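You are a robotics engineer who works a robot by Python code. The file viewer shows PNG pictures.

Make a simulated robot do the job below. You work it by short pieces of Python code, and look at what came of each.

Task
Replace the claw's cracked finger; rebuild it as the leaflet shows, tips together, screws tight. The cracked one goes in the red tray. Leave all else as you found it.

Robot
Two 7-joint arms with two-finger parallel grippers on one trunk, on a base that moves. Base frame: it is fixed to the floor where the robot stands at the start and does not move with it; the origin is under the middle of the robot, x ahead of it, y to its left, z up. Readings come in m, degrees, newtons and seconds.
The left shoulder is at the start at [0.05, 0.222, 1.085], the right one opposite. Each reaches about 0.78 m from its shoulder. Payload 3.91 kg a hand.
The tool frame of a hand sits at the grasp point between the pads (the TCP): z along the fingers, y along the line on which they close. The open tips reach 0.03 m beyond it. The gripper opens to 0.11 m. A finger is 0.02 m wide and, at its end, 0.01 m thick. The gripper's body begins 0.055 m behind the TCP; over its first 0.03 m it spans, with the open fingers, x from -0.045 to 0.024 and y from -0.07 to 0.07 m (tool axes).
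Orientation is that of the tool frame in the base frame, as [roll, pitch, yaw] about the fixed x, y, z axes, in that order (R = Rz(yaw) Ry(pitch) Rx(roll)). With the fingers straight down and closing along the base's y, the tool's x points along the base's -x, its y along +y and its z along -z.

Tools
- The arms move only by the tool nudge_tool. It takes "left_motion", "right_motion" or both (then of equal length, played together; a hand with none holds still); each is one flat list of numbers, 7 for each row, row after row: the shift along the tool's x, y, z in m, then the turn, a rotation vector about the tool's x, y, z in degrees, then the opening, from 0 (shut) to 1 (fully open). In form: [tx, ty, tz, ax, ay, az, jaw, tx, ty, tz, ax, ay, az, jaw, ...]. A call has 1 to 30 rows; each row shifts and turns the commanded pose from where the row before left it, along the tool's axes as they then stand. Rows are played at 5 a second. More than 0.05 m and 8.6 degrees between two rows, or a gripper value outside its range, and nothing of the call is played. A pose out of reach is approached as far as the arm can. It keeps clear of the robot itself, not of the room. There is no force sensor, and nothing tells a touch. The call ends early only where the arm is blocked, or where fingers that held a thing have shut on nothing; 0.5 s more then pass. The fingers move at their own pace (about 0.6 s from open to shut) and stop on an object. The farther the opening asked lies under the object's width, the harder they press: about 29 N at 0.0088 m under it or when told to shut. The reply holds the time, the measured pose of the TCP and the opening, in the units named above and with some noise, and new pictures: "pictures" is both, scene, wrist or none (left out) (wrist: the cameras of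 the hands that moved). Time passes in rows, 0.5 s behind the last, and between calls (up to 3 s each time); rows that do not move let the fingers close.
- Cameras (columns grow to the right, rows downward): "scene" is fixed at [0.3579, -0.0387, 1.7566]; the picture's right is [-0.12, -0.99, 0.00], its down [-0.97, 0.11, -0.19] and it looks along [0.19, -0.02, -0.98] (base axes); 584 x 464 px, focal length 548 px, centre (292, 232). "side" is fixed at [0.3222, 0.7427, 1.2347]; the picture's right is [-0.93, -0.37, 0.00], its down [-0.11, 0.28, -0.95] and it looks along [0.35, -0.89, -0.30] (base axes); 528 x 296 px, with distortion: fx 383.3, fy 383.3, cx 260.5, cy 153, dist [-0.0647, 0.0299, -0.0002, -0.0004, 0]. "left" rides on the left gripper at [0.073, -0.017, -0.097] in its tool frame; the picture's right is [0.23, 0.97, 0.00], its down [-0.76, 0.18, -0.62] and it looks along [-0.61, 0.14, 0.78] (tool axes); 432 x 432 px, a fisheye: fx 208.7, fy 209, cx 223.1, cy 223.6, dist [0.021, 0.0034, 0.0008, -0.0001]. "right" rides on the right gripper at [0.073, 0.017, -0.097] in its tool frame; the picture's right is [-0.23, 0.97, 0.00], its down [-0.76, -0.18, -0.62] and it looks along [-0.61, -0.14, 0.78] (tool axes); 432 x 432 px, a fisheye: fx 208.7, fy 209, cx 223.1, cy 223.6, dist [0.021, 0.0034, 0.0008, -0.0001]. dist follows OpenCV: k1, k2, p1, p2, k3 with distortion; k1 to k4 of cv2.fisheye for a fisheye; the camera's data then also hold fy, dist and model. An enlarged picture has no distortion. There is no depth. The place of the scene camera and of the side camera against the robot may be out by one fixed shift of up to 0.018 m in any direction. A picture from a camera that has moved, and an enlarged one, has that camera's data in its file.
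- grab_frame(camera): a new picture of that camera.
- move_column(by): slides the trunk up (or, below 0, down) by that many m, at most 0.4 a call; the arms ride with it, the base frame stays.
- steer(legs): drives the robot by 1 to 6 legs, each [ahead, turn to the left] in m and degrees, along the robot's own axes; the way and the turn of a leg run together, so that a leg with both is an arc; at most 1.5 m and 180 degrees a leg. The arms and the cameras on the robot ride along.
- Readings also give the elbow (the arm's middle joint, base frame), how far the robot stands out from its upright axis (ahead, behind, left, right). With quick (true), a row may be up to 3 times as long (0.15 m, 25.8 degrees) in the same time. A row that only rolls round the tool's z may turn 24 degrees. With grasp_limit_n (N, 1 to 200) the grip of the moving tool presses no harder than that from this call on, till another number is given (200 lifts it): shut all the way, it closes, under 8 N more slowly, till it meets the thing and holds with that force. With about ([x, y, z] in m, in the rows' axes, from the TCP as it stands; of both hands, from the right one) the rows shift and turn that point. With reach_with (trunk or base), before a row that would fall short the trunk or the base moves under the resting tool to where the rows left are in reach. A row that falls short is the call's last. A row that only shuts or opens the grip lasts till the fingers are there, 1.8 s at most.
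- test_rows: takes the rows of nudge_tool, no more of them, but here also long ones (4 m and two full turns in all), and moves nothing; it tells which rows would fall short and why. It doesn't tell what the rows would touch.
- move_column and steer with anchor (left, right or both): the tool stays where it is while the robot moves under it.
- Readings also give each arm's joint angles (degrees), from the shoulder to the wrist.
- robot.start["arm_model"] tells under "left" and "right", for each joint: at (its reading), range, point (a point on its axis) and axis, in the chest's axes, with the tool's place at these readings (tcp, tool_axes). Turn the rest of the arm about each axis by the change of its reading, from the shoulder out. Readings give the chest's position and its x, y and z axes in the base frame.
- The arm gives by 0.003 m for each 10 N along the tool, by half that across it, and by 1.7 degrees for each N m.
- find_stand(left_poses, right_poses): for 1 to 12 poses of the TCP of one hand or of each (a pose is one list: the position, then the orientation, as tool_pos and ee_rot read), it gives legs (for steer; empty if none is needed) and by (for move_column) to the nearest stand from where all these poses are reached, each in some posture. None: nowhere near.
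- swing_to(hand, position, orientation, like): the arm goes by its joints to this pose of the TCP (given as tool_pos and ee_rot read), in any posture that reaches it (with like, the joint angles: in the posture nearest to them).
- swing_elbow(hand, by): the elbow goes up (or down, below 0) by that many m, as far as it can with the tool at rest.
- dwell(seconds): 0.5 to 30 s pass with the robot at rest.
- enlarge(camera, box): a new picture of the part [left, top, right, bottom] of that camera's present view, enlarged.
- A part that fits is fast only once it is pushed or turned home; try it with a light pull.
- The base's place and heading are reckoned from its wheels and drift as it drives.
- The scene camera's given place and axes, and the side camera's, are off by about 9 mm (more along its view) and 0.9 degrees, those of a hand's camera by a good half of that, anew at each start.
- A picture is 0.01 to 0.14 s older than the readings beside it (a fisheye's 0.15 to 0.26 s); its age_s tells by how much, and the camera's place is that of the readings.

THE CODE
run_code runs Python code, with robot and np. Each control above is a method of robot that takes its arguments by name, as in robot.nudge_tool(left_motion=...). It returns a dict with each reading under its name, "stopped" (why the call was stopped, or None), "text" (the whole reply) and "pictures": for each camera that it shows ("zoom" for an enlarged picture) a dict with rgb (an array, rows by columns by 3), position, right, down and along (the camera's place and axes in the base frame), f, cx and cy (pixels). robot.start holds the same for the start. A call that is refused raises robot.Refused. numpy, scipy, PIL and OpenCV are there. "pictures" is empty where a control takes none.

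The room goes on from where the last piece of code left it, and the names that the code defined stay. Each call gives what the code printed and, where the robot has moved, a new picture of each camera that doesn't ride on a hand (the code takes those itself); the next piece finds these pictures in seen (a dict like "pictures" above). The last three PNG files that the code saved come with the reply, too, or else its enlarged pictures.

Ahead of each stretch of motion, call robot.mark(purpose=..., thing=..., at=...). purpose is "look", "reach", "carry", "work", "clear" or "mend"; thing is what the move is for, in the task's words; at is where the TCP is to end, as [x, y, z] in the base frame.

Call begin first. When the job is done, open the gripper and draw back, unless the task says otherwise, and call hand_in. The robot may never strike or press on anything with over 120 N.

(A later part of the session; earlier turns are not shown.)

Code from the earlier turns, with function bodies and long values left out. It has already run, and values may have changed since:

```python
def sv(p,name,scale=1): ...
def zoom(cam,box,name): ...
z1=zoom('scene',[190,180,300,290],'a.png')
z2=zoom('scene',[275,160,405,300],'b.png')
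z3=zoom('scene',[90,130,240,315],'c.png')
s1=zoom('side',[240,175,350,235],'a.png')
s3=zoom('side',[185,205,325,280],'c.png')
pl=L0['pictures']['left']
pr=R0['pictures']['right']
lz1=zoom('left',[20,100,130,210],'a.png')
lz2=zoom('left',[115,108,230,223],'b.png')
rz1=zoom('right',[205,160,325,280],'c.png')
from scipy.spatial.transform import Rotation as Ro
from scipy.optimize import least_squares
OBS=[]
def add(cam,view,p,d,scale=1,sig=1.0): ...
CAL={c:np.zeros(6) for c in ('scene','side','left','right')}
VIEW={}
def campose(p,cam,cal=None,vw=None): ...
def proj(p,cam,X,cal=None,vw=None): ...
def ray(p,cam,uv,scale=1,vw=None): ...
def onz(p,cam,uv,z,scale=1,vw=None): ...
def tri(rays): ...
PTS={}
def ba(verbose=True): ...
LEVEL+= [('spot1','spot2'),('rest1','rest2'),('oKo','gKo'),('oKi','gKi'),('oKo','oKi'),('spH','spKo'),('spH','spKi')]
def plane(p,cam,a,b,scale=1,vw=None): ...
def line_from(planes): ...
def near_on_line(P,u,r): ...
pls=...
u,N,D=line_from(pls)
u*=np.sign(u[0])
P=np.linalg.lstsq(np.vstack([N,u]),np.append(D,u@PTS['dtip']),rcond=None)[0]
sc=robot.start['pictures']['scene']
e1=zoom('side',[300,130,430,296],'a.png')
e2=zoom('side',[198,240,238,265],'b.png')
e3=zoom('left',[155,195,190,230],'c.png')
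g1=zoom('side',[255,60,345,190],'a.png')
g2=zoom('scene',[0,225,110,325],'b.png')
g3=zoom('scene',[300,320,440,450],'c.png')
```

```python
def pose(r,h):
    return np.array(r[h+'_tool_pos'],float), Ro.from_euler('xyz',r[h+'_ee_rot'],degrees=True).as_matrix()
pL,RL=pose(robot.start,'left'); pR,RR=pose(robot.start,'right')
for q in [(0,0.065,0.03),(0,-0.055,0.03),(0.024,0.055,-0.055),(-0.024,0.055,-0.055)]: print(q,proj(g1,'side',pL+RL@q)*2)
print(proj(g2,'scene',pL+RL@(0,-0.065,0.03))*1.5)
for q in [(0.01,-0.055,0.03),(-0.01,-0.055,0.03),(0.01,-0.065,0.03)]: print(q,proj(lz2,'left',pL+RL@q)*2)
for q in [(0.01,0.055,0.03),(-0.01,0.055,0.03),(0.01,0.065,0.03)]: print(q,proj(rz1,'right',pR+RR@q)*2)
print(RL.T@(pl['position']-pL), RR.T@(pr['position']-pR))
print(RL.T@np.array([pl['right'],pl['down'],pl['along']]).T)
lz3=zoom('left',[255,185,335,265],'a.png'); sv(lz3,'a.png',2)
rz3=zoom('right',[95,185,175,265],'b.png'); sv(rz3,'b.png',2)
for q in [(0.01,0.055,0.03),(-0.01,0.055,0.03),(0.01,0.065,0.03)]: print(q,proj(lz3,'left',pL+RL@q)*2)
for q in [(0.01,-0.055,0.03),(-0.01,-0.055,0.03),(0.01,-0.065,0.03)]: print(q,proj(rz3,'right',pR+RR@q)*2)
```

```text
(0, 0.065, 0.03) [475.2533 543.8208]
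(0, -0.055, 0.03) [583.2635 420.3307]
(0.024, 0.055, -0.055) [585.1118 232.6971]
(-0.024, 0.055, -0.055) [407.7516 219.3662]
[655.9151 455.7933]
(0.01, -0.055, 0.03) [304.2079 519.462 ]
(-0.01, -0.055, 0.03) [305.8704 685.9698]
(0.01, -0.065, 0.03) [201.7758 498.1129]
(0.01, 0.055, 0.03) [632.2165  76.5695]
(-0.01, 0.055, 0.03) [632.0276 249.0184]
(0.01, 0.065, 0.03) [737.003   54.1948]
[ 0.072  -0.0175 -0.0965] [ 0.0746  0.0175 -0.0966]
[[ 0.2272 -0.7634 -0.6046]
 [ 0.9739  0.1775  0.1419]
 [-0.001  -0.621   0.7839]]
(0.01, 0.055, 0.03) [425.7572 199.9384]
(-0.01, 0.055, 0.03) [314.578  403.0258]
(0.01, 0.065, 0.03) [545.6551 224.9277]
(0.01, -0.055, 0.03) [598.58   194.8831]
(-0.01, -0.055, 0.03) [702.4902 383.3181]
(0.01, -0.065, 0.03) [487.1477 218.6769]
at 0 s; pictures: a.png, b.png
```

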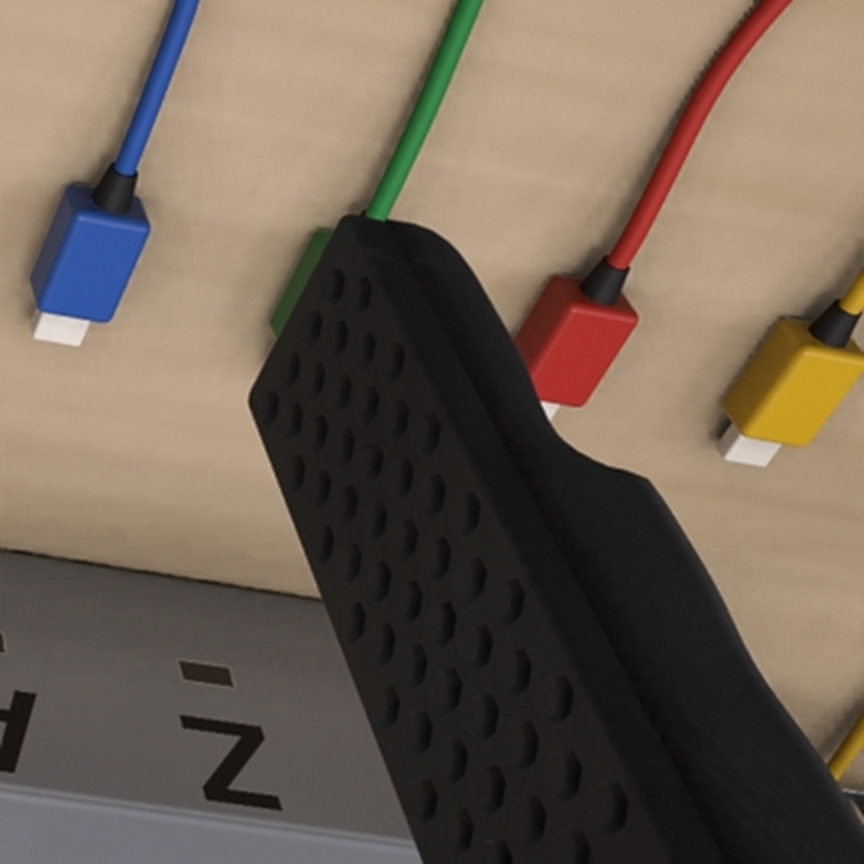

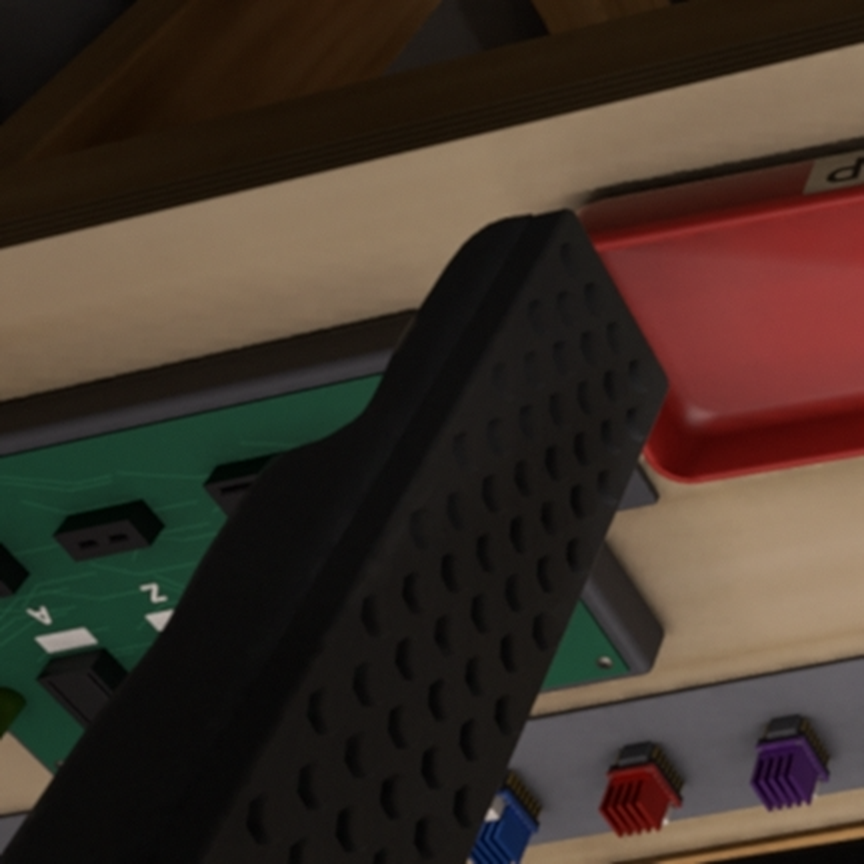

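```python
CAMT={'left':np.array([0.073,-0.0173,-0.0968]),'right':np.array([0.073,0.0173,-0.0968])}
_A=np.array([[0.2277,-0.7625,-0.6056],[0.9737,0.1783,0.1416],[0,-0.6219,0.7831]])
u_,_,v_=np.linalg.svd(_A); _A=u_@v_
CAMR={'left':_A,'right':np.diag([1,-1,1])@_A@np.diag([-1,1,1])}
print(CAMR['right'],RR.T@np.array([pr['right'],pr['down'],pr['along']]).T)
def intool(p,h):
    q={k:v for k,v in p.items()}; q['position']=CAMT[h]; q['right'],q['down'],q['along']=CAMR[h].T; return q
KN=[] # known points: (cam,pic,X,uv,sigma_m)
def known(cam,p,X,uv,scale,sm):
    p={k:v for k,v in p.items() if k!='rgb'}
    d=(np.array(X)-p['position'])@p['along']; KN.append((cam,p,np.array(X),np.array(uv)/scale,sm*p['f']/d))
known('left',intool(lz2,'left'),(0,-0.055,0.03),(286.5,620),2,0.0005)
known('left',intool(lz3,'left'),(0,0.055,0.03),(294,312),2,0.0005)
known('right',intool(rz1,'right'),(0,0.055,0.03),(590,179),2,0.0005)
known('right',intool(rz3,'right'),(0,-0.055,0.03),(622,300),2,0.0005)
pL0=np.array([0.4533,0.2593,1.0928])
known('side',g1,pL0+RL@(0,0.064,0.03),(464,561),2,0.0008)
known('side',g1,pL0+RL@(0,-0.055,0.03),(575.5,433.5),2,0.0008)
known('scene',g2,pL0+RL@(0,-0.0645,0.029),(686,428),1.5,0.0008)
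def ba(verbose=True):
    names=sorted({o[3] for o in OBS}); names=[n for n in names if len({(o[0],o[1]) for o in OBS if o[3]==n})>1]
    ob=[o for o in OBS if o[3] in names]
    views=sorted({(o[0],o[1]) for o in ob if o[0] in('left','right')})
    cams=list(CAL)
    X0=[tri([ray(o[2],o[0],o[4]) for o in ob if o[3]==n])[0] for n in names]
    x0=np.concatenate([np.concatenate([CAL[c] for c in cams]),np.zeros(6*len(views)),np.concatenate(X0)])
    def un(x):
        cal={c:x[6*i:6*i+6] for i,c in enumerate(cams)}
        vw={v:x[24+6*i:30+6*i] for i,v in enumerate(views)}
        P={n:x[24+6*len(views)+3*i:27+6*len(views)+3*i] for i,n in enumerate(names)}
        return cal,vw,P
    def res(x):
        cal,vw,P=un(x); r=[]
        for c,v,p,n,uv,s in ob: r.append((proj(p,c,P[n],cal[c],vw.get((c,v)))-uv)/s)
        for c,p,X,uv,s in KN: r.append((proj(p,c,X,cal[c])-uv)/s)
        for c in cams:
            st,sr=(0.008,0.6) if c in('scene','side') else (0.003,0.3)
            r.append(cal[c][:3]/st/np.array([1,1,1.5])); r.append(cal[c][3:]/np.radians(sr))
        for v in views: r.append(vw[v][:3]/0.0005); r.append(vw[v][3:]/np.radians(0.08))
        for a,b in LEVEL:
            if a in P and b in P: r.append([(P[a][2]-P[b][2])/0.0001])
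        return np.concatenate(r)
    s=least_squares(res,x0,x_scale=0.001,loss='soft_l1',f_scale=2)
    cal,vw,P=un(s.x); CAL.update(cal); VIEW.update(vw); PTS.update(P)
    cov=np.linalg.inv(s.jac.T@s.jac); sd=np.sqrt(np.diag(cov)); _,_,SP=un(sd)
    if verbose:
        for c in cams: print(c,cal[c][:3]*1000,np.degrees(cal[c][3:]))
        for n in names: print(n,P[n],np.round(SP[n]*1000,1),[ (o[0][:2],round(float(np.linalg.norm(proj(o[2],o[0],P[n],None,vw.get((o[0],o[1])))-o[4])),1)) for o in ob if o[3]==n])
        print([ (c,np.round((proj(p,c,X)-uv)/s,1).tolist()) for c,p,X,uv,s in KN])
ba()
def drv():
    pls=[plane(s3,'side',(155,358),(930,437),2),plane(lz2,'left',(497,827),(472,200),2,VIEW[('left',0)]),plane(z3,'scene',(202,149),(241,422))]
    u,N,D=line_from(pls); u*=np.sign(u[0])
    P=np.linalg.lstsq(np.vstack([N,u]),np.append(D,u@PTS['dtip']),rcond=None)[0]
    print(u,P,np.degrees(np.arcsin(u[2])),np.degrees(np.arctan2(u[1],u[0]))); return P,u
P,u=drv()
```

```text
[[-0.2277 -0.7625 -0.6056]
 [ 0.9737 -0.1783 -0.1416]
 [-0.     -0.6219  0.7831]] [[-0.2274 -0.7618 -0.6065]
 [ 0.9738 -0.1789 -0.1405]
 [-0.0015 -0.6226  0.7826]]
scene [-1.8359 -2.7187  0.388 ] [ 0.1148  0.2666 -0.2329]
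side [-1.1137 -5.5668 -2.2085] [-0.3014  0.4187 -0.0698]
left [ 3.384  -1.9776 -4.703 ] [0.0226 0.6797 0.2211]
right [ 3.4651 -0.8721 -4.933 ] [-0.2898  0.2512  0.1127]
blkL [ 0.6199 -0.0773  0.8663] [1.7 1.3 2. ] [('sc', 0.3), ('le', 0.0), ('ri', 0.2)]
blkR [ 0.6203 -0.1131  0.8663] [1.7 1.4 2. ] [('sc', 0.1), ('si', 0.4), ('le', 0.3), ('ri', 0.1)]
boltL [0.5729 0.0794 0.8553] [1.3 1.  1.8] [('si', 0.1), ('si', 0.7), ('le', 0.4), ('le', 0.5)]
boltR [ 0.5749 -0.0432  0.8553] [1.5 1.1 1.8] [('sc', 0.4), ('ri', 0.3)]
dhole [0.4531 0.1892 0.8815] [0.9 0.8 1.5] [('sc', 0.7), ('si', 0.3), ('le', 0.2)]
dtip [0.6423 0.2054 0.854 ] [1.6 1.1 1.9] [('sc', 1.2), ('si', 0.4), ('le', 0.4)]
gKi [0.4875 0.0067 0.9021] [1.  0.9 1.4] [('sc', 0.8), ('si', 0.4), ('le', 0.9)]
gKo [ 0.4864 -0.0046  0.9021] [1.  0.9 1.4] [('sc', 1.9), ('si', 1.9), ('le', 0.5)]
holeL [0.5436 0.0348 0.9093] [1.1 0.9 1.4] [('sc', 0.7), ('si', 0.3), ('le', 0.5)]
holeR [0.5438 0.0019 0.9093] [1.1 0.9 1.4] [('sc', 0.8), ('si', 0.3), ('le', 0.3), ('ri', 0.7)]
knob [ 0.6094 -0.2136  0.8627] [1.9 1.7 2.4] [('sc', 0.4), ('le', 0.3), ('ri', 0.4)]
oKi [0.4874 0.0281 0.9021] [1.  0.9 1.4] [('sc', 1.5), ('le', 1.1)]
oKo [0.4855 0.0393 0.9021] [1.  0.8 1.4] [('sc', 0.6), ('si', 3.8), ('le', 0.9)]
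psL [0.6071 0.0391 0.89  ] [1.4 1.  1.7] [('sc', 0.1), ('si', 0.4), ('le', 0.3)]
psR [ 0.6079 -0.0008  0.89  ] [1.4 1.  1.7] [('sc', 0.1), ('si', 0.4), ('le', 0.1), ('ri', 0.3)]
rest1 [0.6479 0.1511 0.8523] [1.7 1.1 2. ] [('sc', 1.3), ('si', 1.3), ('le', 1.3)]
rest2 [0.6499 0.0678 0.8523] [1.8 1.4 2. ] [('sc', 0.5), ('si', 0.4)]
scrL [0.5568 0.0645 0.9133] [1.1 0.8 1.4] [('sc', 0.5), ('si', 0.6), ('le', 0.8)]
scrR [ 0.5583 -0.0276  0.9133] [1.2 1.  1.4] [('sc', 0.5), ('le', 0.4), ('ri', 0.1)]
spH [ 0.5214 -0.0906  0.8624] [1.4 1.2 1.8] [('sc', 0.3), ('le', 0.4), ('ri', 0.3)]
spKi [ 0.4662 -0.1004  0.8624] [1.2 1.2 1.8] [('sc', 1.5), ('le', 0.1), ('ri', 0.7)]
spKo [ 0.4637 -0.0888  0.8623] [1.2 1.1 1.8] [('sc', 0.8), ('si', 0.6), ('le', 0.9), ('ri', 1.4)]
spot1 [ 0.4959 -0.1257  0.8512] [1.4 1.2 2. ] [('sc', 1.0), ('le', 0.2), ('ri', 0.4)]
spot2 [ 0.4182 -0.1372  0.8512] [1.2 1.2 2. ] [('sc', 1.0), ('le', 0.3), ('ri', 0.7)]
[('left', [0.1, -0.4]), ('left', [-0.1, 0.1]), ('right', [-0.4, -0.4]), ('right', [0.2, 0.1]), ('side', [0.2, -0.7]), ('side', [-0.9, -0.1]), ('scene', [-0.9, 0.5])]
[ 0.9929  0.098  -0.0673] [0.6423 0.2053 0.8538] -3.8578388053954513 5.634385192875119
at 0 s; pictures: none, as the robot has not moved
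```

```python
AM=robot.start['arm_model']
def fk(h,q,chest):
    m=AM[h]; T=np.eye(4); pts=[]
    for a,p,q0,qi in zip(m['axis'],m['point'],m['at'],q):
        a=np.array(a)/np.linalg.norm(a); p=np.array(p); pts.append((T@np.append(p,1))[:3]+chest)
        R=Ro.from_rotvec(a*np.radians(qi-q0)).as_matrix(); M=np.eye(4); M[:3,:3]=R; M[:3,3]=p-R@p; T=T@M
    return (T@np.append(m['tcp'],1))[:3]+chest, T[:3,:3]@np.array(m['tool_axes']).T, np.array(pts)
def ik(h,p,R,chest,q0,w=0.0002):
    lo,hi=np.array(AM[h]['range']).T
    def f(q):
        a,B,_=fk(h,q,chest); return np.concatenate([(a-p)*10,Ro.from_matrix(B@R.T).as_rotvec()*2,w*(q-q0)])
    s=least_squares(f,np.clip(q0,lo+0.5,hi-0.5),bounds=(lo,hi)); return s.x,np.linalg.norm(s.fun[:6])
def Rdown(yaw): # yaw 0: as at the start
    return Ro.from_euler('z',yaw,degrees=True).as_matrix()@np.diag([-1.,1,-1])
def eul(R): return Ro.from_matrix(R).as_euler('xyz',degrees=True)
def Rzx(z,x):
    z=np.array(z,float)/np.linalg.norm(z); x=np.array(x,float); x=x-z*(x@z); x/=np.linalg.norm(x); return np.array([x,np.cross(z,x),z]).T
Rg=Rzx(u,(0,0,-1)); pg=P-0.196*u
Lp=[(pg,Rg),(pg-0.05*u,Rg),(np.array([.557,.0645,1.13]),Rdown(0)),(np.array([.558,-.028,1.13]),Rdown(0)),(np.array([.62,-.113,1.08]),Rdown(0))]
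Rp=[(np.array([.557,.018,.933]),Rdown(90)),(np.array([.68,.11,.89]),Rdown(90)),(np.array([.5,.034,.922]),Rdown(0)),(np.array([.48,-.24,.885]),Rdown(90)),(np.array([.48,-.095,.882]),Rdown(0))]
print(robot.find_stand(left_poses=[list(p)+list(eul(R)) for p,R in Lp],right_poses=[list(p)+list(eul(R)) for p,R in Rp])['text'])
np.set_printoptions(precision=4)
for ch in [(0.14,0,1.18),(0.16,0,1.18)]:
    print(ch)
    for h,PP in (('left',Lp),('right',Rp)):
        for p,R in PP:
            q,e=ik(h,p,R,np.array(ch),np.array(AM[h]['at'])); print(h,p,np.round(q),round(e,3),np.round(fk(h,q,np.array(ch))[2][3],2))
for nm,uv,z in [('rail1 near',(295,124),.862),('rail1 far',(288,33),.862),('rail2 near',(383,114),.862),('rail2 far',(375,24),.862)]: print(nm,onz(z3,'scene',uv,z))
print(tri([ray(z3,'scene',(288,125)),ray(s3,'side',(250,206),2)]),tri([ray(z3,'scene',(389,113)),ray(s3,'side',(357,94),2)]))
```

```text
legs: None
by: None
(0.14, 0, 1.18)
left [0.4477 0.1861 0.867 ] [  85.   11. -147.  130. -164.  115.  -25.] 0.941 [0.48 0.27 1.14]
left [0.3981 0.1812 0.8703] [  85.   11. -147.  137. -164.  115.  -24.] 1.147 [0.48 0.27 1.14]
left [0.557  0.0645 1.13  ] [ 106.   25.  -84.   96.  -74.  101. -107.] 0.0 [0.46 0.33 1.26]
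left [ 0.558 -0.028  1.13 ] [ 106.    8.  -84.   83.  -75.  100. -103.] 0.0 [0.48 0.24 1.27]
left [ 0.62  -0.113  1.08 ] [ 101.  -14.  -88.   47.  -82.   97. -118.] 0.0 [0.47 0.13 1.23]
right [0.557 0.018 0.933] [ 102.    8. -115.  100.  -90.   65. -172.] 0.405 [ 0.48 -0.24  1.23]
right [0.68 0.11 0.89] [  98.  -12. -127.   69.  -90.   50. -172.] 0.945 [ 0.48 -0.15  1.21]
right [0.5   0.034 0.922] [ 83.  10. -96. 100. -98.  84. -89.] 0.0 [ 0.48 -0.25  1.14]
right [ 0.48  -0.24   0.885] [ 114.   43. -147.  132. -115.   53. -172.] 0.463 [ 0.4  -0.42  1.26]
right [ 0.48  -0.095  0.882] [  77.   35.  -98.  118. -107.   82.  -95.] 0.0 [ 0.44 -0.38  1.12]
(0.16, 0, 1.18)
left [0.4477 0.1861 0.867 ] [  85.   11. -147.  133. -164.  115.  -24.] 1.026 [0.5  0.27 1.14]
left [0.3981 0.1812 0.8703] [  84.   11. -147.  139. -164.  115.  -24.] 1.245 [0.5  0.27 1.13]
left [0.557  0.0645 1.13  ] [ 107.   26.  -83.  100.  -73.  101. -103.] 0.0 [0.47 0.33 1.26]
left [ 0.558 -0.028  1.13 ] [107.   9. -84.  87. -74.  99. -99.] 0.0 [0.49 0.25 1.27]
left [ 0.62  -0.113  1.08 ] [ 101.  -11.  -87.   55.  -81.   96. -112.] 0.0 [0.49 0.14 1.23]
right [0.557 0.018 0.933] [ 101.    9. -112.  102.  -90.   68. -172.] 0.318 [ 0.5  -0.25  1.23]
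right [0.68 0.11 0.89] [  98.  -11. -125.   72.  -90.   52. -172.] 0.858 [ 0.5  -0.15  1.21]
right [0.5   0.034 0.922] [ 83.  10. -96. 104. -98.  85. -85.] 0.0 [ 0.5  -0.25  1.14]
right [ 0.48  -0.24   0.885] [ 114.   45. -147.  135. -115.   55. -172.] 0.41 [ 0.42 -0.42  1.25]
right [ 0.48  -0.095  0.882] [  76.   36.  -98.  122. -109.   83.  -91.] 0.0 [ 0.46 -0.38  1.12]
rail1 near [0.6495 0.1397 0.862 ]
rail1 far [0.7146 0.1401 0.862 ]
rail2 near [0.6499 0.0802 0.862 ]
rail2 far [0.7145 0.0804 0.862 ]
(array([0.6485, 0.1441, 0.8631]), [0.0005203522025758347, 0.0005203522025760301]) (array([0.6494, 0.0758, 0.8634]), [0.0003119921265814426, 0.0003119921265812357])
at 0 s; pictures: scene, side
```

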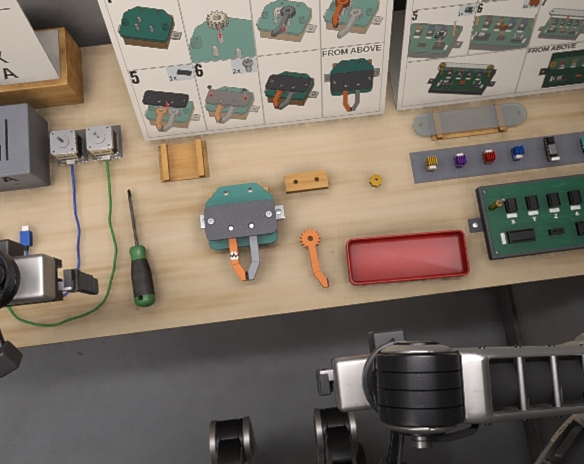

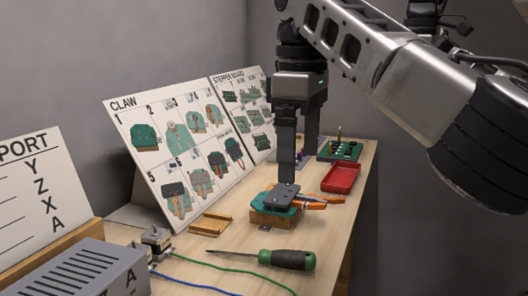

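```python
CMD={'left':(np.array([0.4533,0.2593,1.0928]),Rdown(0)),'right':(np.array([0.3136,-0.1346,1.1363]),Rdown(0))}
JAW={'left':1.0,'right':1.0}
def rows_of(h,poses):
    p0,R0=CMD[h]; out=[]
    for p,R,j in poses:
        out+=list(R0.T@(p-p0))+list(np.degrees(Ro.from_matrix(R0.T@R).as_rotvec()))+[float(j)]
        p0,R0=p,R
    return [float(round(v,6)) for v in out]
def test(h,poses):
    r=robot.test_rows(**{h+'_motion':rows_of(h,poses)}); print(r['text']); return r
for Rg_ in (Rzx(u,(0,0,-1)),Rzx(u,(0,0,1))):
    test('left',[(pg-0.03*u+[0,0,0.04],Rg_,0.6),(pg,Rg_,0.6)])
rng=np.random.default_rng(0)
for ch in [(0,0,1.085),(0,0,1.2),(0.12,0,1.2)]:
  for Rg_ in (Rzx(u,(0,0,-1)),Rzx(u,(0,0,1))):
    print(ch)
    lo,hi=np.array(AM['left']['range']).T; n=0
    for i in range(14):
        q,e=ik('left',pg,Rg_,np.array(ch),rng.uniform(lo,hi),1e-5)
        if e<0.01 and n<5: n+=1; print(np.round(q),np.round(fk('left',q,np.array(ch))[2][3],2))
```

```text
left hand would fall short: row 1, 2 (row 1: joint 4 at its end (1 is at the shoulder); short by 0.062 m and 27.0 degrees; another posture of the arm reaches the last pose; with reach_with the robot looks for a place from which the rows are in reach)
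left hand would fall short: row 1, 2 (row 1: joint 3, 7 at its end (1 is at the shoulder); short by 0.044 m and 39.0 degrees; another posture of the arm reaches the last pose; with reach_with the robot looks for a place from which the rows are in reach)
(0, 0, 1.085)
[  94.   30. -147.  127.  164.  106.  -43.] [0.31 0.36 1.09]
[ -16.   -1.  -11.  127.  144.   29. -151.] [-0.01  0.21  0.79]
[ 19.  46. -60. 127. -47. -72.  86.] [0.13 0.43 0.88]
[ 48.  51. -92. 127. -40. -86. 101.] [0.2  0.44 0.95]
[ 29.  49. -71. 127. -44. -77.  91.] [0.16 0.44 0.91]
(0, 0, 1.085)
[-18. -23.   0. 127.   1. -22. 157.] [-0.02  0.11  0.82]
[  -6.   26.  -29.  127.  -49.  -50. -117.] [0.04 0.34 0.81]
[  67.   48. -114.  127.  146.   93.  111.] [0.24 0.43 0.99]
[ -8.  23. -27. 127. 131.  47.  60.] [0.03 0.33 0.81]
[ -17.   -8.   -8.  127.  -28.  -25. -164.] [-0.02  0.18  0.8 ]
(0, 0, 1.2)
[-18.  -3.  -8. 105. -89. -13.  84.] [-0.03  0.21  0.91]
[ 11.  39. -62. 105. -64. -64. 103.] [0.11 0.4  0.97]
[  4.  35. -51. 106. 112.  57. -80.] [0.08 0.38 0.95]
[  44.   43. -103.  105.  -49.  -85.  118.] [0.21 0.41 1.03]
[ 28.  43. -83. 106. 123.  75. -70.] [0.16 0.41 1.  ]
(0, 0, 1.2)
[ 34.  43. -92. 106. 127.  80. 113.] [0.18 0.41 1.01]
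[-18. -23.   8. 106.  92.  -8.  69.] [-0.02  0.11  0.93]
[  41.   43. -100.  106.  130.   84.  117.] [0.2  0.41 1.02]
[ -18.  -23.    8.  106.  -88.    8. -112.] [-0.02  0.11  0.93]
[ -19.  -15.    1.  106. -164.   -1.  -30.] [-0.03  0.15  0.92]
(0.12, 0, 1.2)
[ -6.  45. -65. 118. -78. -74. 105.] [0.16 0.42 0.98]
[ -43.  -10.   -5.  118. -164.  -12.  154.] [-0.01  0.17  0.97]
[  30.   47. -106.  118.  116.   98.  -67.] [0.27 0.43 1.01]
[155. 147. 140. 118.  92.  54. -77.] [0.07 0.37 0.96]
[-43. -17.  -0. 118. -23.  13.   9.] [-0.01  0.14  0.98]
(0.12, 0, 1.2)
[-40.   8. -16. 118.  68.  25. 111.] [-0.    0.26  0.96]
[ -4.  45. -67. 118. 103.  75. 105.] [0.16 0.42 0.98]
[-26.  32. -39. 118.  91.  53. 103.] [0.07 0.37 0.96]
[ 20.  48. -95. 118. -68. -91. -69.] [0.24 0.43 1.  ]
[ -38.   14.  -21.  118. -105.  -31.  -74.] [0.01 0.28 0.96]
at 0 s; pictures: scene, side
```

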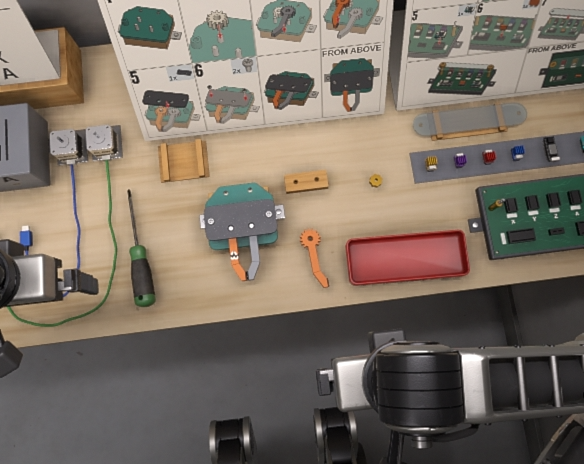

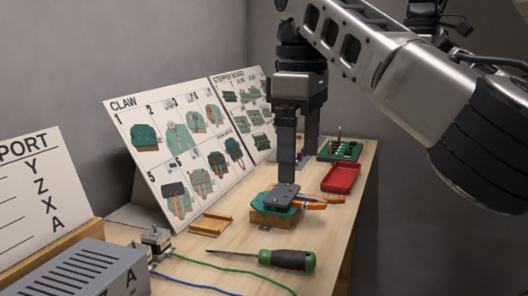

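```python
Ru=Rzx(u,(0,0,1))
def fs(L,R):
    kw={}
    if L: kw['left_poses']=[[float(v) for v in list(p)+list(eul(M))] for p,M in L]
    if R: kw['right_poses']=[[float(v) for v in list(p)+list(eul(M))] for p,M in R]
    print(robot.find_stand(**kw)['text'].replace('\n','; '))
Lg=[(pg,Ru),(pg-0.02*u+[0,0,0.03],Ru)]
Rp=[(np.array([.557,.018,.933]),Rdown(-90)),(np.array([.5,.034,.922]),Rdown(0)),(np.array([.48,-.24,.885]),Rdown(-90)),(np.array([.48,-.095,.882]),Rdown(0)),(np.array([.68,.11,.89]),Rdown(-90))]
fs(Lg,None); fs(Lg+Lp[2:4],None); fs(Lg+Lp[2:],None); fs(Lg+Lp[2:4],Rp[:4]); fs(Lg+Lp[2:4],Rp); fs(Lp[2:],Rp); fs(Lg+Lp[2:],Rp)
for dx in (0.06,0.1,0.14,0.17):
    for dz in (0.1,0.15):
        print(dx,dz,end=' '); test('left',[(pg-0.01*u-[dx,0,dz],Ru,0.6)])
```

```text
legs: []; by: 0.0
legs: [[0.0, -26.6], [0.1677, 0.0], [0.0, 26.6]]; by: 0.1
legs: [[0.0, -45.0], [0.2121, 0.0], [0.0, 45.0]]; by: 0.1
legs: [[0.0, -26.6], [0.1677, 0.0], [0.0, 26.6]]; by: 0.1
legs: None; by: None
legs: [[0.0, 18.4], [0.2372, 0.0], [0.0, -33.4]]; by: 0.0
legs: None; by: None
0.06 0.1 left hand would fall short: row 1 (row 1: joint 3, 6 at its end (1 is at the shoulder); short by 0.088 m and 46.0 degrees; another posture of the arm reaches the last pose; with reach_with the robot looks for a place from which the rows are in reach)
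0.06 0.15 left hand would fall short: row 1 (row 1: joint 3, 6 at its end (1 is at the shoulder); short by 0.105 m and 48.0 degrees; another posture of the arm reaches the last pose; with reach_with the robot looks for a place from which the rows are in reach)
0.1 0.1 left hand would fall short: row 1 (row 1: joint 3, 6 at its end (1 is at the shoulder); short by 0.1 m and 50.0 degrees; another posture of the arm reaches the last pose; with reach_with the robot looks for a place from which the rows are in reach)
0.1 0.15 left hand would fall short: row 1 (row 1: joint 3, 6 at its end (1 is at the shoulder); short by 0.121 m and 53.0 degrees; another posture of the arm reaches the last pose; with reach_with the robot looks for a place from which the rows are in reach)
0.14 0.1 left hand would fall short: row 1 (row 1: joint 3, 6 at its end (1 is at the shoulder); short by 0.11 m and 52.0 degrees; no clear posture reaches the last pose from here; it does with the base -0.1 m ahead and 0.0 to the left; it does with the tool turned by [0.0, -11.0, -11.0] degrees about the base axes; with reach_with the robot looks for a place from which the rows are in reach)
0.14 0.15 left hand would fall short: row 1 (row 1: joint 3, 6 at its end (1 is at the shoulder); short by 0.132 m and 56.0 degrees; no clear posture reaches the last pose from here; it does with the base -0.1 m ahead and 0.0 to the left; it does with the tool turned by [-1.0, 0.0, -15.0] degrees about the base axes; with reach_with the robot looks for a place from which the rows are in reach)
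0.17 0.1 left hand would fall short: row 1 (row 1: joint 3, 6 at its end (1 is at the shoulder); short by 0.116 m and 53.0 degrees; no clear posture reaches the last pose from here; it does with the base -0.1 m ahead and 0.0 to the left; it does with the tool turned by [0.0, -11.0, -11.0] degrees about the base axes; with reach_with the robot looks for a place from which the rows are in reach)
0.17 0.15 left hand would fall short: row 1 (row 1: joint 3, 6 at its end (1 is at the shoulder); short by 0.14 m and 58.0 degrees; no clear posture reaches the last pose from here; it does with the base -0.1 m ahead and 0.0 to the left; it does with the tool turned by [-1.0, 0.0, -15.0] degrees about the base axes; with reach_with the robot looks for a place from which the rows are in reach)
at 0 s; pictures: scene, side
```

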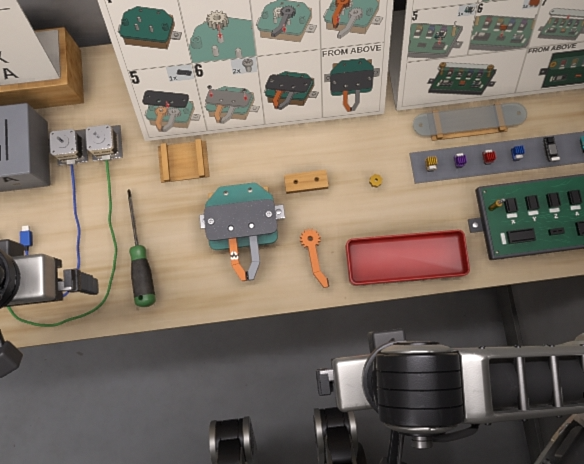

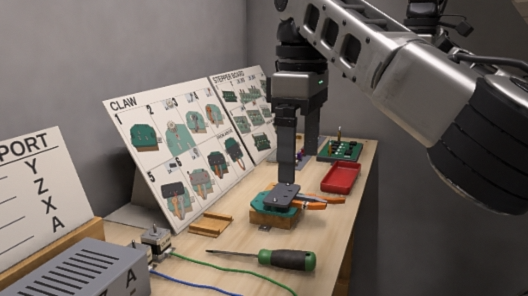

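```python
ch=np.array([0,0,1.185]); q0=np.array(AM['left']['at'])
ppre=pg-0.02*u+[0,0,0.06]
for like in ([28,43,-83,106,-57,-75,-70],[10,40,-60,105,-64,-64,-77],[-6,26,-29,110,-70,-40,-90]):
    q1,e=ik('left',ppre,Ru,ch,np.array(like,float)); print(np.round(q1),e)
    for t in np.linspace(0,1,9):
        p,R,pts=fk('left',q0+(q1-q0)*t,ch); print('  ',np.round(p,3),np.round(p+0.196*R[:,2],3),np.round(pts[3],2),np.round(pts[5],2))
```

```text
[ 30.  49. -81. 123. -51. -81. -81.] 4.30904516802586e-05
   [0.453 0.259 1.193] [0.453 0.259 0.997] [0.25 0.43 1.26] [0.45 0.26 1.38]
   [0.483 0.184 1.127] [0.498 0.123 0.942] [0.26 0.43 1.23] [0.47 0.24 1.31]
   [0.494 0.114 1.084] [ 0.521 -0.005  0.93 ] [0.26 0.43 1.19] [0.47 0.23 1.23]
   [0.496 0.06  1.06 ] [ 0.54  -0.1    0.956] [0.26 0.43 1.15] [0.45 0.22 1.16]
   [0.497 0.033 1.049] [ 0.569 -0.142  0.998] [0.25 0.43 1.12] [0.43 0.2  1.1 ]
   [0.499 0.036 1.036] [ 0.611 -0.124  1.03 ] [0.24 0.43 1.08] [0.39 0.19 1.04]
   [0.495 0.068 1.013] [ 0.651 -0.05   1.029] [0.21 0.43 1.05] [0.34 0.18 1.  ]
   [0.475 0.12  0.975] [0.663 0.066 0.987] [0.19 0.43 1.03] [0.29 0.17 0.96]
   [0.428 0.184 0.928] [0.622 0.203 0.915] [0.16 0.43 1.  ] [0.24 0.17 0.94]
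[ 11.  44. -59. 123. -56. -69. -90.] 5.441908700209935e-05
   [0.453 0.259 1.193] [0.453 0.259 0.997] [0.25 0.43 1.26] [0.45 0.26 1.38]
   [0.48  0.18  1.124] [0.492 0.118 0.939] [0.26 0.43 1.22] [0.47 0.24 1.3 ]
   [0.487 0.106 1.079] [ 0.506 -0.016  0.927] [0.27 0.43 1.17] [0.47 0.22 1.23]
   [0.485 0.049 1.057] [ 0.518 -0.115  0.956] [0.26 0.42 1.13] [0.45 0.21 1.16]
   [0.485 0.021 1.049] [ 0.546 -0.16   1.006] [0.25 0.42 1.08] [0.42 0.2  1.09]
   [0.488 0.025 1.04 ] [ 0.592 -0.141  1.044] [0.22 0.42 1.04] [0.39 0.19 1.04]
   [0.488 0.059 1.019] [ 0.639 -0.063  1.045] [0.19 0.42 1.01] [0.34 0.18 0.99]
   [0.472 0.116 0.98 ] [0.659 0.06  0.998] [0.15 0.42 0.98] [0.29 0.17 0.96]
   [0.428 0.184 0.928] [0.622 0.203 0.915] [0.1  0.42 0.97] [0.24 0.17 0.94]
[ -10.   28.  -33.  123.  -60.  -48. -105.] 7.45366062652611e-05
   [0.453 0.259 1.193] [0.453 0.259 0.997] [0.25 0.43 1.26] [0.45 0.26 1.38]
   [0.474 0.168 1.121] [0.478 0.106 0.935] [0.27 0.42 1.21] [0.47 0.23 1.3 ]
   [0.469 0.081 1.076] [ 0.471 -0.043  0.925] [0.28 0.41 1.15] [0.47 0.2  1.22]
   [0.457 0.015 1.06 ] [ 0.464 -0.156  0.965] [0.27 0.4  1.09] [0.45 0.18 1.15]
   [ 0.453 -0.018  1.061] [ 0.485 -0.209  1.032] [0.25 0.39 1.04] [0.42 0.17 1.09]
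   [ 0.46  -0.013  1.062] [ 0.541 -0.19   1.087] [0.21 0.38 0.99] [0.38 0.16 1.04]
   [0.472 0.029 1.042] [ 0.61  -0.102  1.091] [0.15 0.37 0.95] [0.34 0.16 1.  ]
   [0.468 0.1   0.995] [0.651 0.039 1.028] [0.09 0.36 0.92] [0.29 0.16 0.96]
   [0.428 0.184 0.928] [0.622 0.203 0.915] [0.02 0.35 0.92] [0.24 0.17 0.94]
at 0 s; pictures: none, as the robot has not moved
```

```python
LAST={}
def rep(r,hs=('left','right')):
    LAST.update(r)
    print('t',r['time_s'],'stopped',r['stopped'],'chest',r.get('chest position'))
    for h in hs:
        if h+'_tool_pos' not in r: continue
        p,R=pose(r,h); pc,Rc=CMD[h]
        print(h,p,'err mm',np.round((p-pc)*1000,1),'deg',np.round(np.degrees(Ro.from_matrix(R@Rc.T).as_rotvec()),2),'w',r[h+'_gripper_width'],r.get(h+'_joint angles'))
def fl(v): return [float(x) for x in v]
robot.mark(purpose='reach',thing='screwdriver',at=fl(ppre))
r=robot.move_column(by=0.10)
for h in CMD: CMD[h]=(CMD[h][0]+[0,0,0.1],CMD[h][1])
rep(r)
la=robot.enlarge(camera='left',box=[45,95,145,195])['pictures']['zoom']
lb=robot.enlarge(camera='left',box=[130,105,230,205])['pictures']['zoom']
ra=robot.enlarge(camera='right',box=[205,155,305,255])['pictures']['zoom']
r=robot.swing_to(hand='left',position=fl(ppre),orientation=fl(eul(Ru)),like=[30,49,-81,123,-51,-81,-81])
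CMD['left']=(ppre.copy(),Ru.copy()); rep(r); print(r['text'])
sv(la,'a.png',2); sv(lb,'b.png',2)
sv(robot.grab_frame(camera='left')['pictures']['left'],'c.png',2)
```

```text
t 1.7 stopped None chest [0.0011, 0.0006, 1.1841]
left [0.4538 0.2591 1.1914] err mm [ 0.5 -0.2 -1.4] deg [-0.1 -0.1  0.1] w 0.11 [110.6, 47.5, -82.1, 87.6, -76.0, 113.3, -135.9]
right [ 0.3138 -0.1348  1.2367] err mm [ 0.2 -0.2  0.4] deg [-0. -0.  0.] w 0.11 [114.1, 37.3, -67.9, 110.3, -56.2, 115.1, -95.4]
t 6.5 stopped None chest [-0.0002, -0.0004, 1.1859]
left [0.4277 0.1842 0.9277] err mm [-0.2  0.1 -0.6] deg [ 0.22 -0.04  0.06] w 0.11 [29.6, 49.0, -80.8, 122.8, -50.8, -80.6, -81.0]
right [ 0.3141 -0.1341  1.2366] err mm [0.5 0.5 0.3] deg [-0. -0.  0.] w 0.11 [114.0, 37.3, -67.9, 110.4, -56.3, 115.1, -95.4]
time_s: 6.5
left_tool_pos: [0.4277, 0.1842, 0.9277]
left_ee_rot: [-176.8, -86.2, 2.5]
left_gripper_width: 0.11
left_joint angles: [29.6, 49.0, -80.8, 122.8, -50.8, -80.6, -81.0]
left_elbow: [0.1588, 0.4332, 1.0059]
right_tool_pos: [0.3141, -0.1341, 1.2366]
right_ee_rot: [-180.0, 0.0, -180.0]
right_gripper_width: 0.11
right_joint angles: [114.0, 37.3, -67.9, 110.4, -56.3, 115.1, -95.4]
right_elbow: [0.2738, -0.3858, 1.2952]
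trunk travel left (down, up): [-0.427, 0.055]
robot x, y, heading: [0.0004, -0.0019, 0.2]
stands out: [0.465, 0.293, 0.496, 0.455]
chest position: [-0.0002, -0.0004, 1.1859]
chest axes: [[1.0, 0.0, 0.0], [0.0, 1.0, 0.0], [0.0, 0.0, 1.0]]
at 6 s; pictures: scene, side, a.png, b.png, c.png
```

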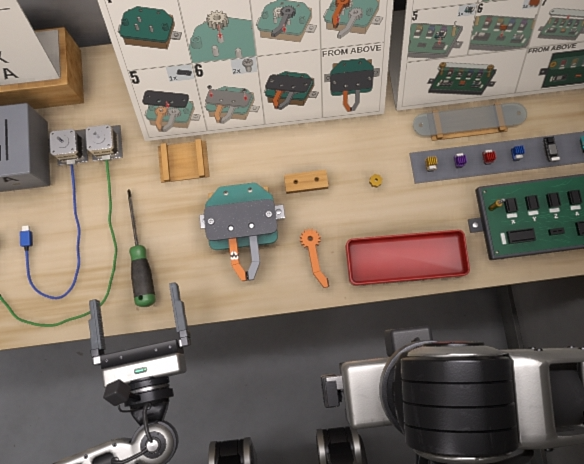

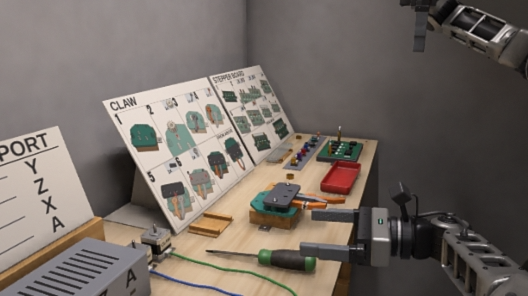

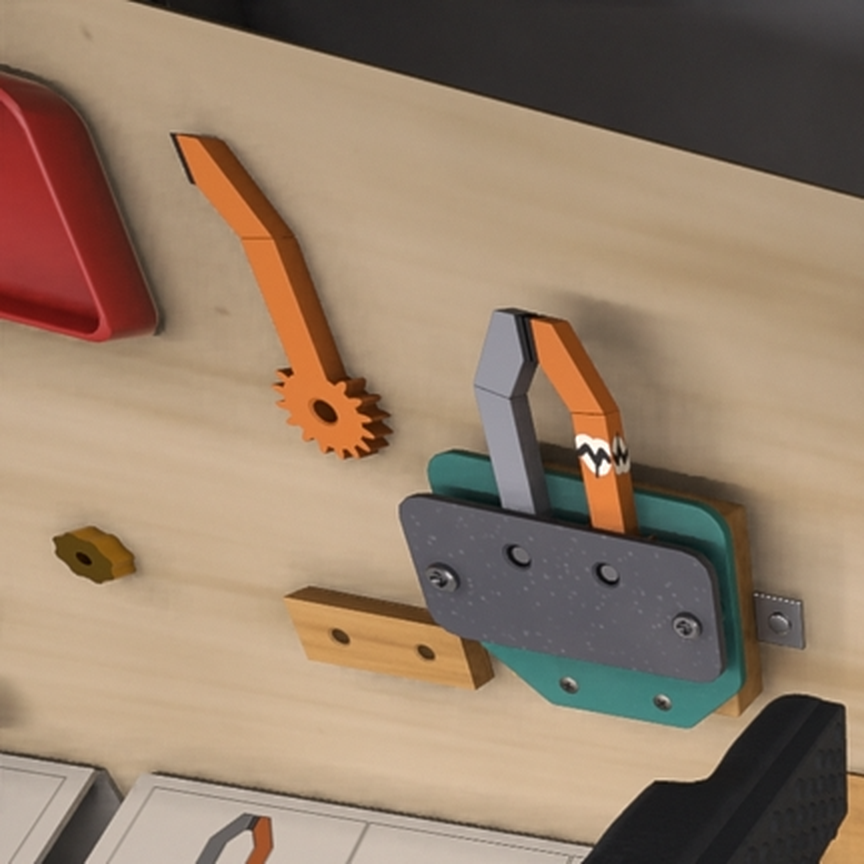

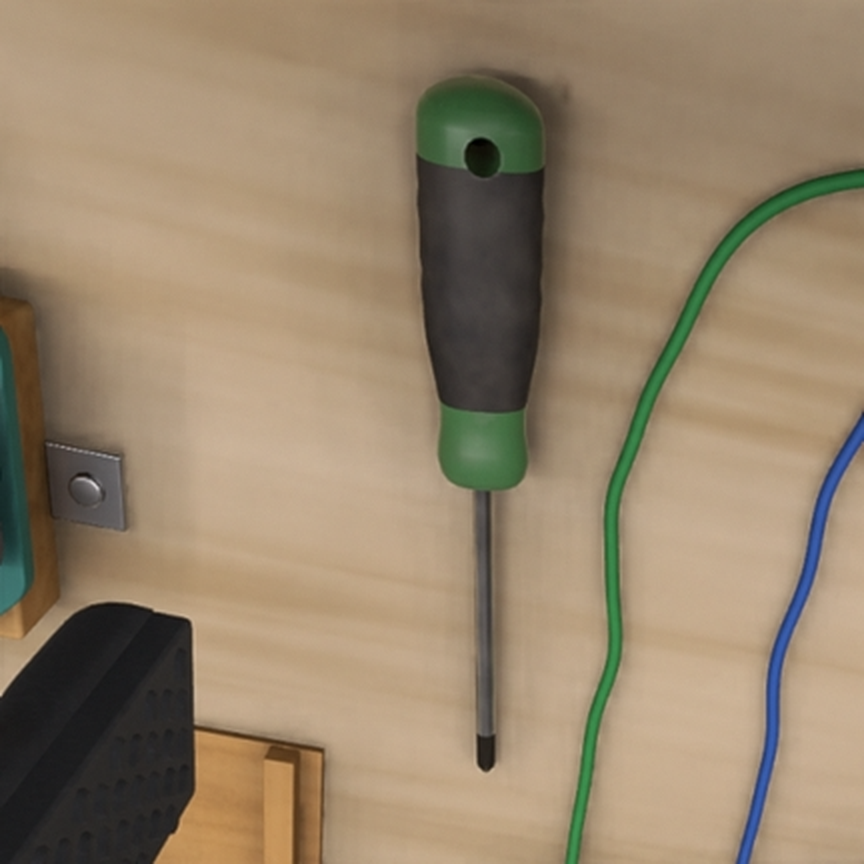

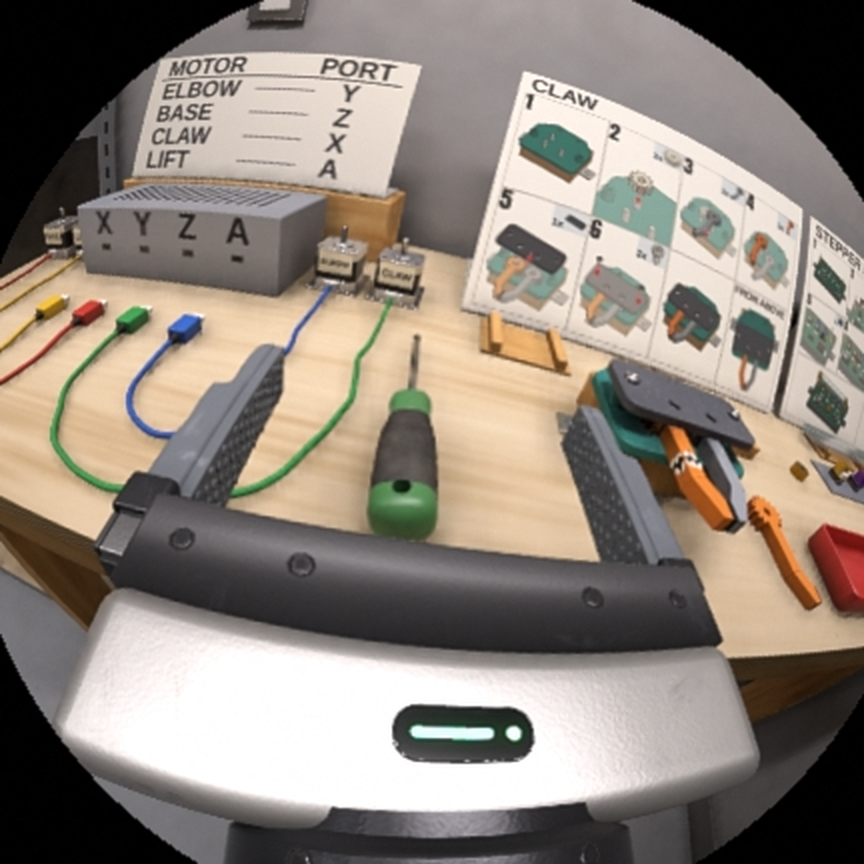

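```python
add('left',1,la,dict(scrL=(685,626),scrR=(440,577),holeL=(608,572),holeR=(518,555),psL=(662,703),psR=(569,685),blkL=(425,652),blkR=(341,636),knob=(83,558),spH=(324,411),boltL=(779,622),oKo=(604,414),oKi=(571,412),gKi=(509,399),gKo=(474,385),spKi=(242,238),spKo=(276,238),spot1=(222,311),spot2=(86,34)),2,0.7)
add('left',1,lb,dict(dtip=(486,771),dhole=(482,158),boltL=(85,489),rest1=(324,749)),2)
def Z(cam,X,half,name=None,scale=2):
    # enlarge round a 3D point
    p=robot.grab_frame(camera=cam)['pictures'][cam]
    t,R=campose(p,cam); q=(np.array(X)-t)@R
    if p.get('model')=='fisheye':
        rr=np.hypot(q[0],q[1]); th=np.arctan2(rr,q[2]); k=p['dist']; td=th*(1+k[0]*th**2+k[1]*th**4+k[2]*th**6+k[3]*th**8); c=np.array([p['cx'],p['cy']])+p['f']*td*q[:2]/rr
    else:
        x=q[:2]/q[2]; r2=x@x; k=p.get('dist',[0,0]); c=np.array([p['cx'],p['cy']])+p['f']*x*(1+k[0]*r2+k[1]*r2*r2)
    H,W=p['rgb'].shape[:2]; hx,hy=half,half*H/W
    c=np.clip(c,[hx,hy],[W-hx,H-hy])
    z=robot.enlarge(camera=cam,box=[int(round(v)) for v in (c[0]-hx,c[1]-hy,c[0]+hx,c[1]+hy)])['pictures']['zoom']
    if name: sv(z,name,scale)
    return z
lc=Z('left',(0.55,0.02,0.9),55,'a.png')
sg=Z('scene',(0.44,0.185,0.92),65,'b.png',1.5)
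sd=Z('side',(0.43,0.185,0.9),55,'c.png')
ld=Z('left',(0.53,0.18,0.87),60)
```

```text
at 6 s; pictures: a.png, b.png, c.png
```

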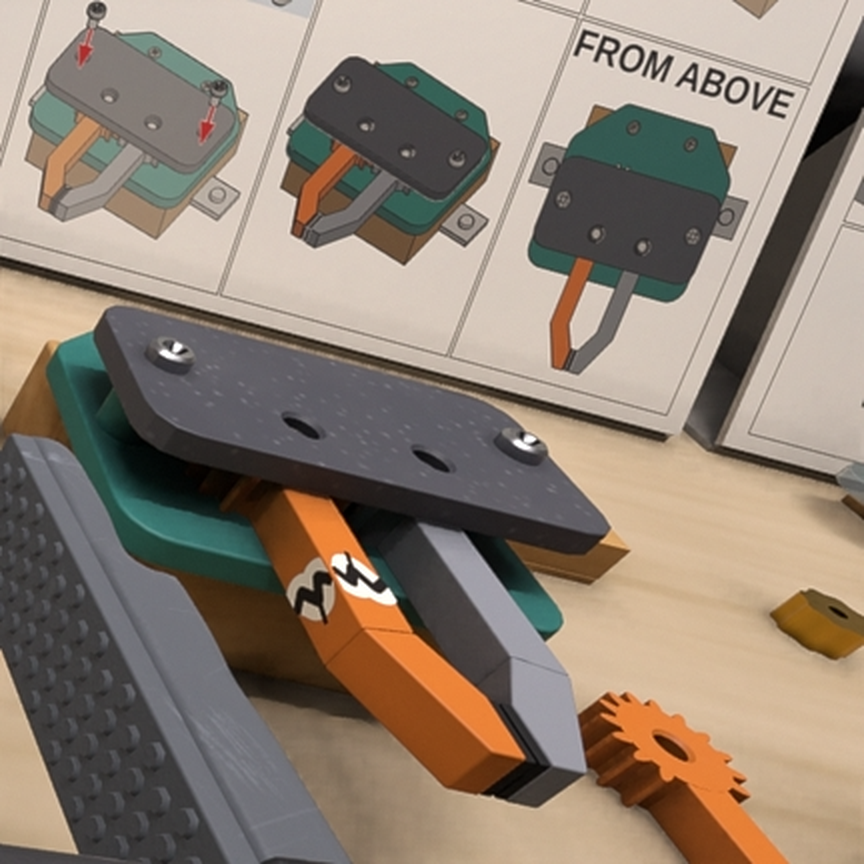

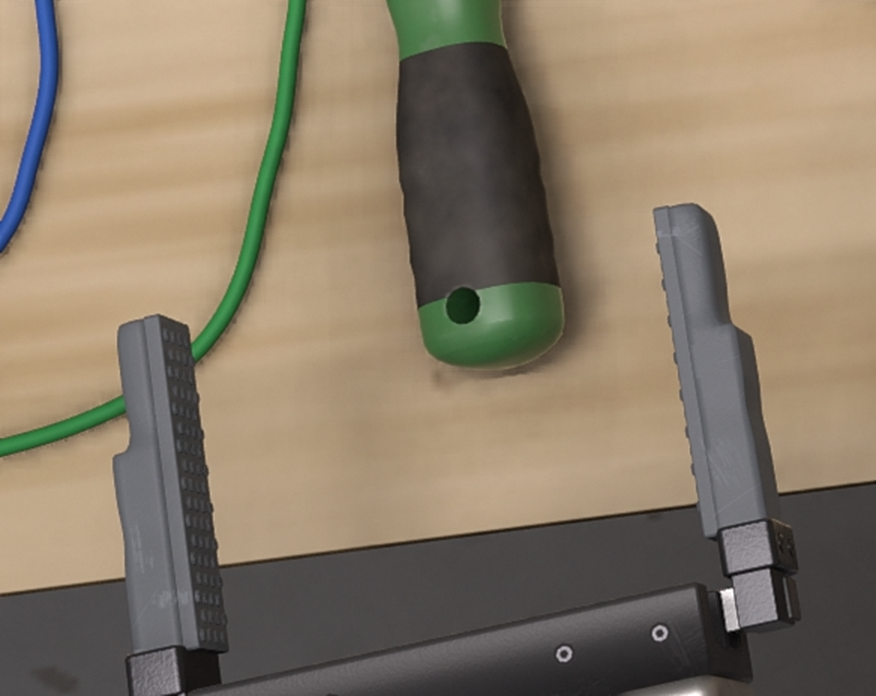

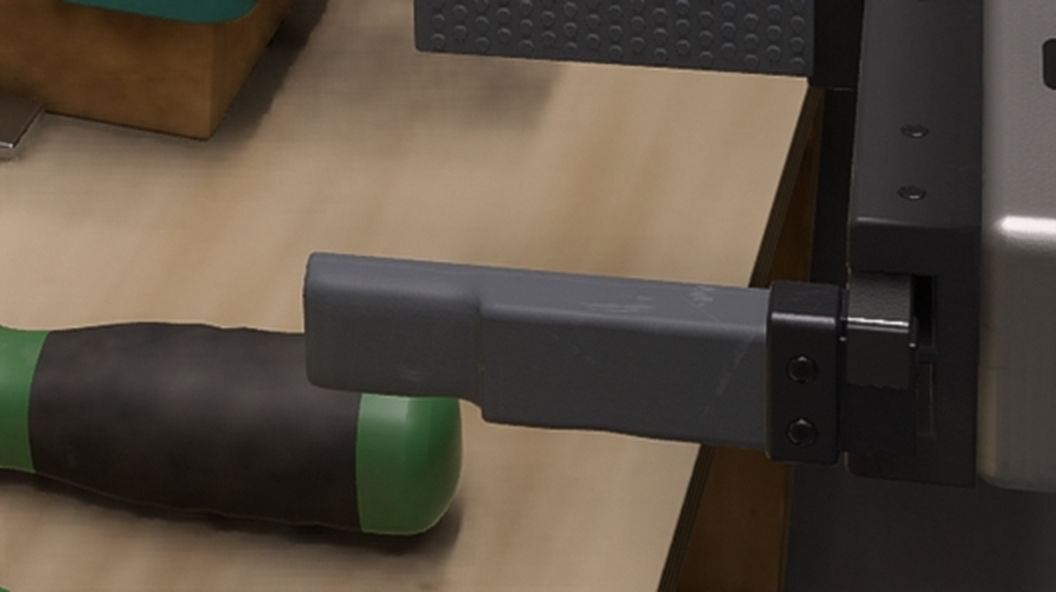

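```python
sv(ld,'a.png',2); sv(ra,'b.png',2)
le=robot.enlarge(camera='left',box=[235,35,405,205])['pictures']['zoom']; sv(le,'c.png',2.5)
p,R=CMD['left']
for q in [(0.01,0.055,0.03),(0.01,-0.055,0.03),(0,0.055,0.03),(0,-0.064,0.03)]: print(q,proj(sg,'scene',p+R@q)*1.5,proj(sd,'side',p+R@q)*2)
for n in ['scrL','scrR','holeL','holeR','oKo','oKi','gKi','gKo','spH','knob']: print(n,proj(lc,'left',PTS[n])*2)
for n in ['dtip','dhole','rest1']: print(n,proj(ld,'left',PTS[n])*2)
```

```text
(0.01, 0.055, 0.03) [650.0341 210.7156] [415.5823 -44.1815]
(0.01, -0.055, 0.03) [160.7803 314.0521] [314.4451 245.2019]
(0, 0.055, 0.03) [660.0299 218.0979] [416.7968   3.4794]
(0, -0.064, 0.03) [136.7521 328.6833] [306.5896 328.486 ]
scrL [185.8603 342.7879]
scrR [546.2733 437.8489]
holeL [315.662  421.3704]
holeR [448.5082 456.436 ]
oKo [382.6812 621.7203]
oKi [432.8535 628.4407]
gKi [534.7131 653.7843]
gKo [591.3369 671.9259]
spH [695.7634 749.3999]
knob [865.5288 613.6242]
dtip [366.6423 208.8754]
dhole [311.6504 712.4029]
rest1 [582.4801 261.8587]
at 6 s; pictures: a.png, b.png, c.png
```

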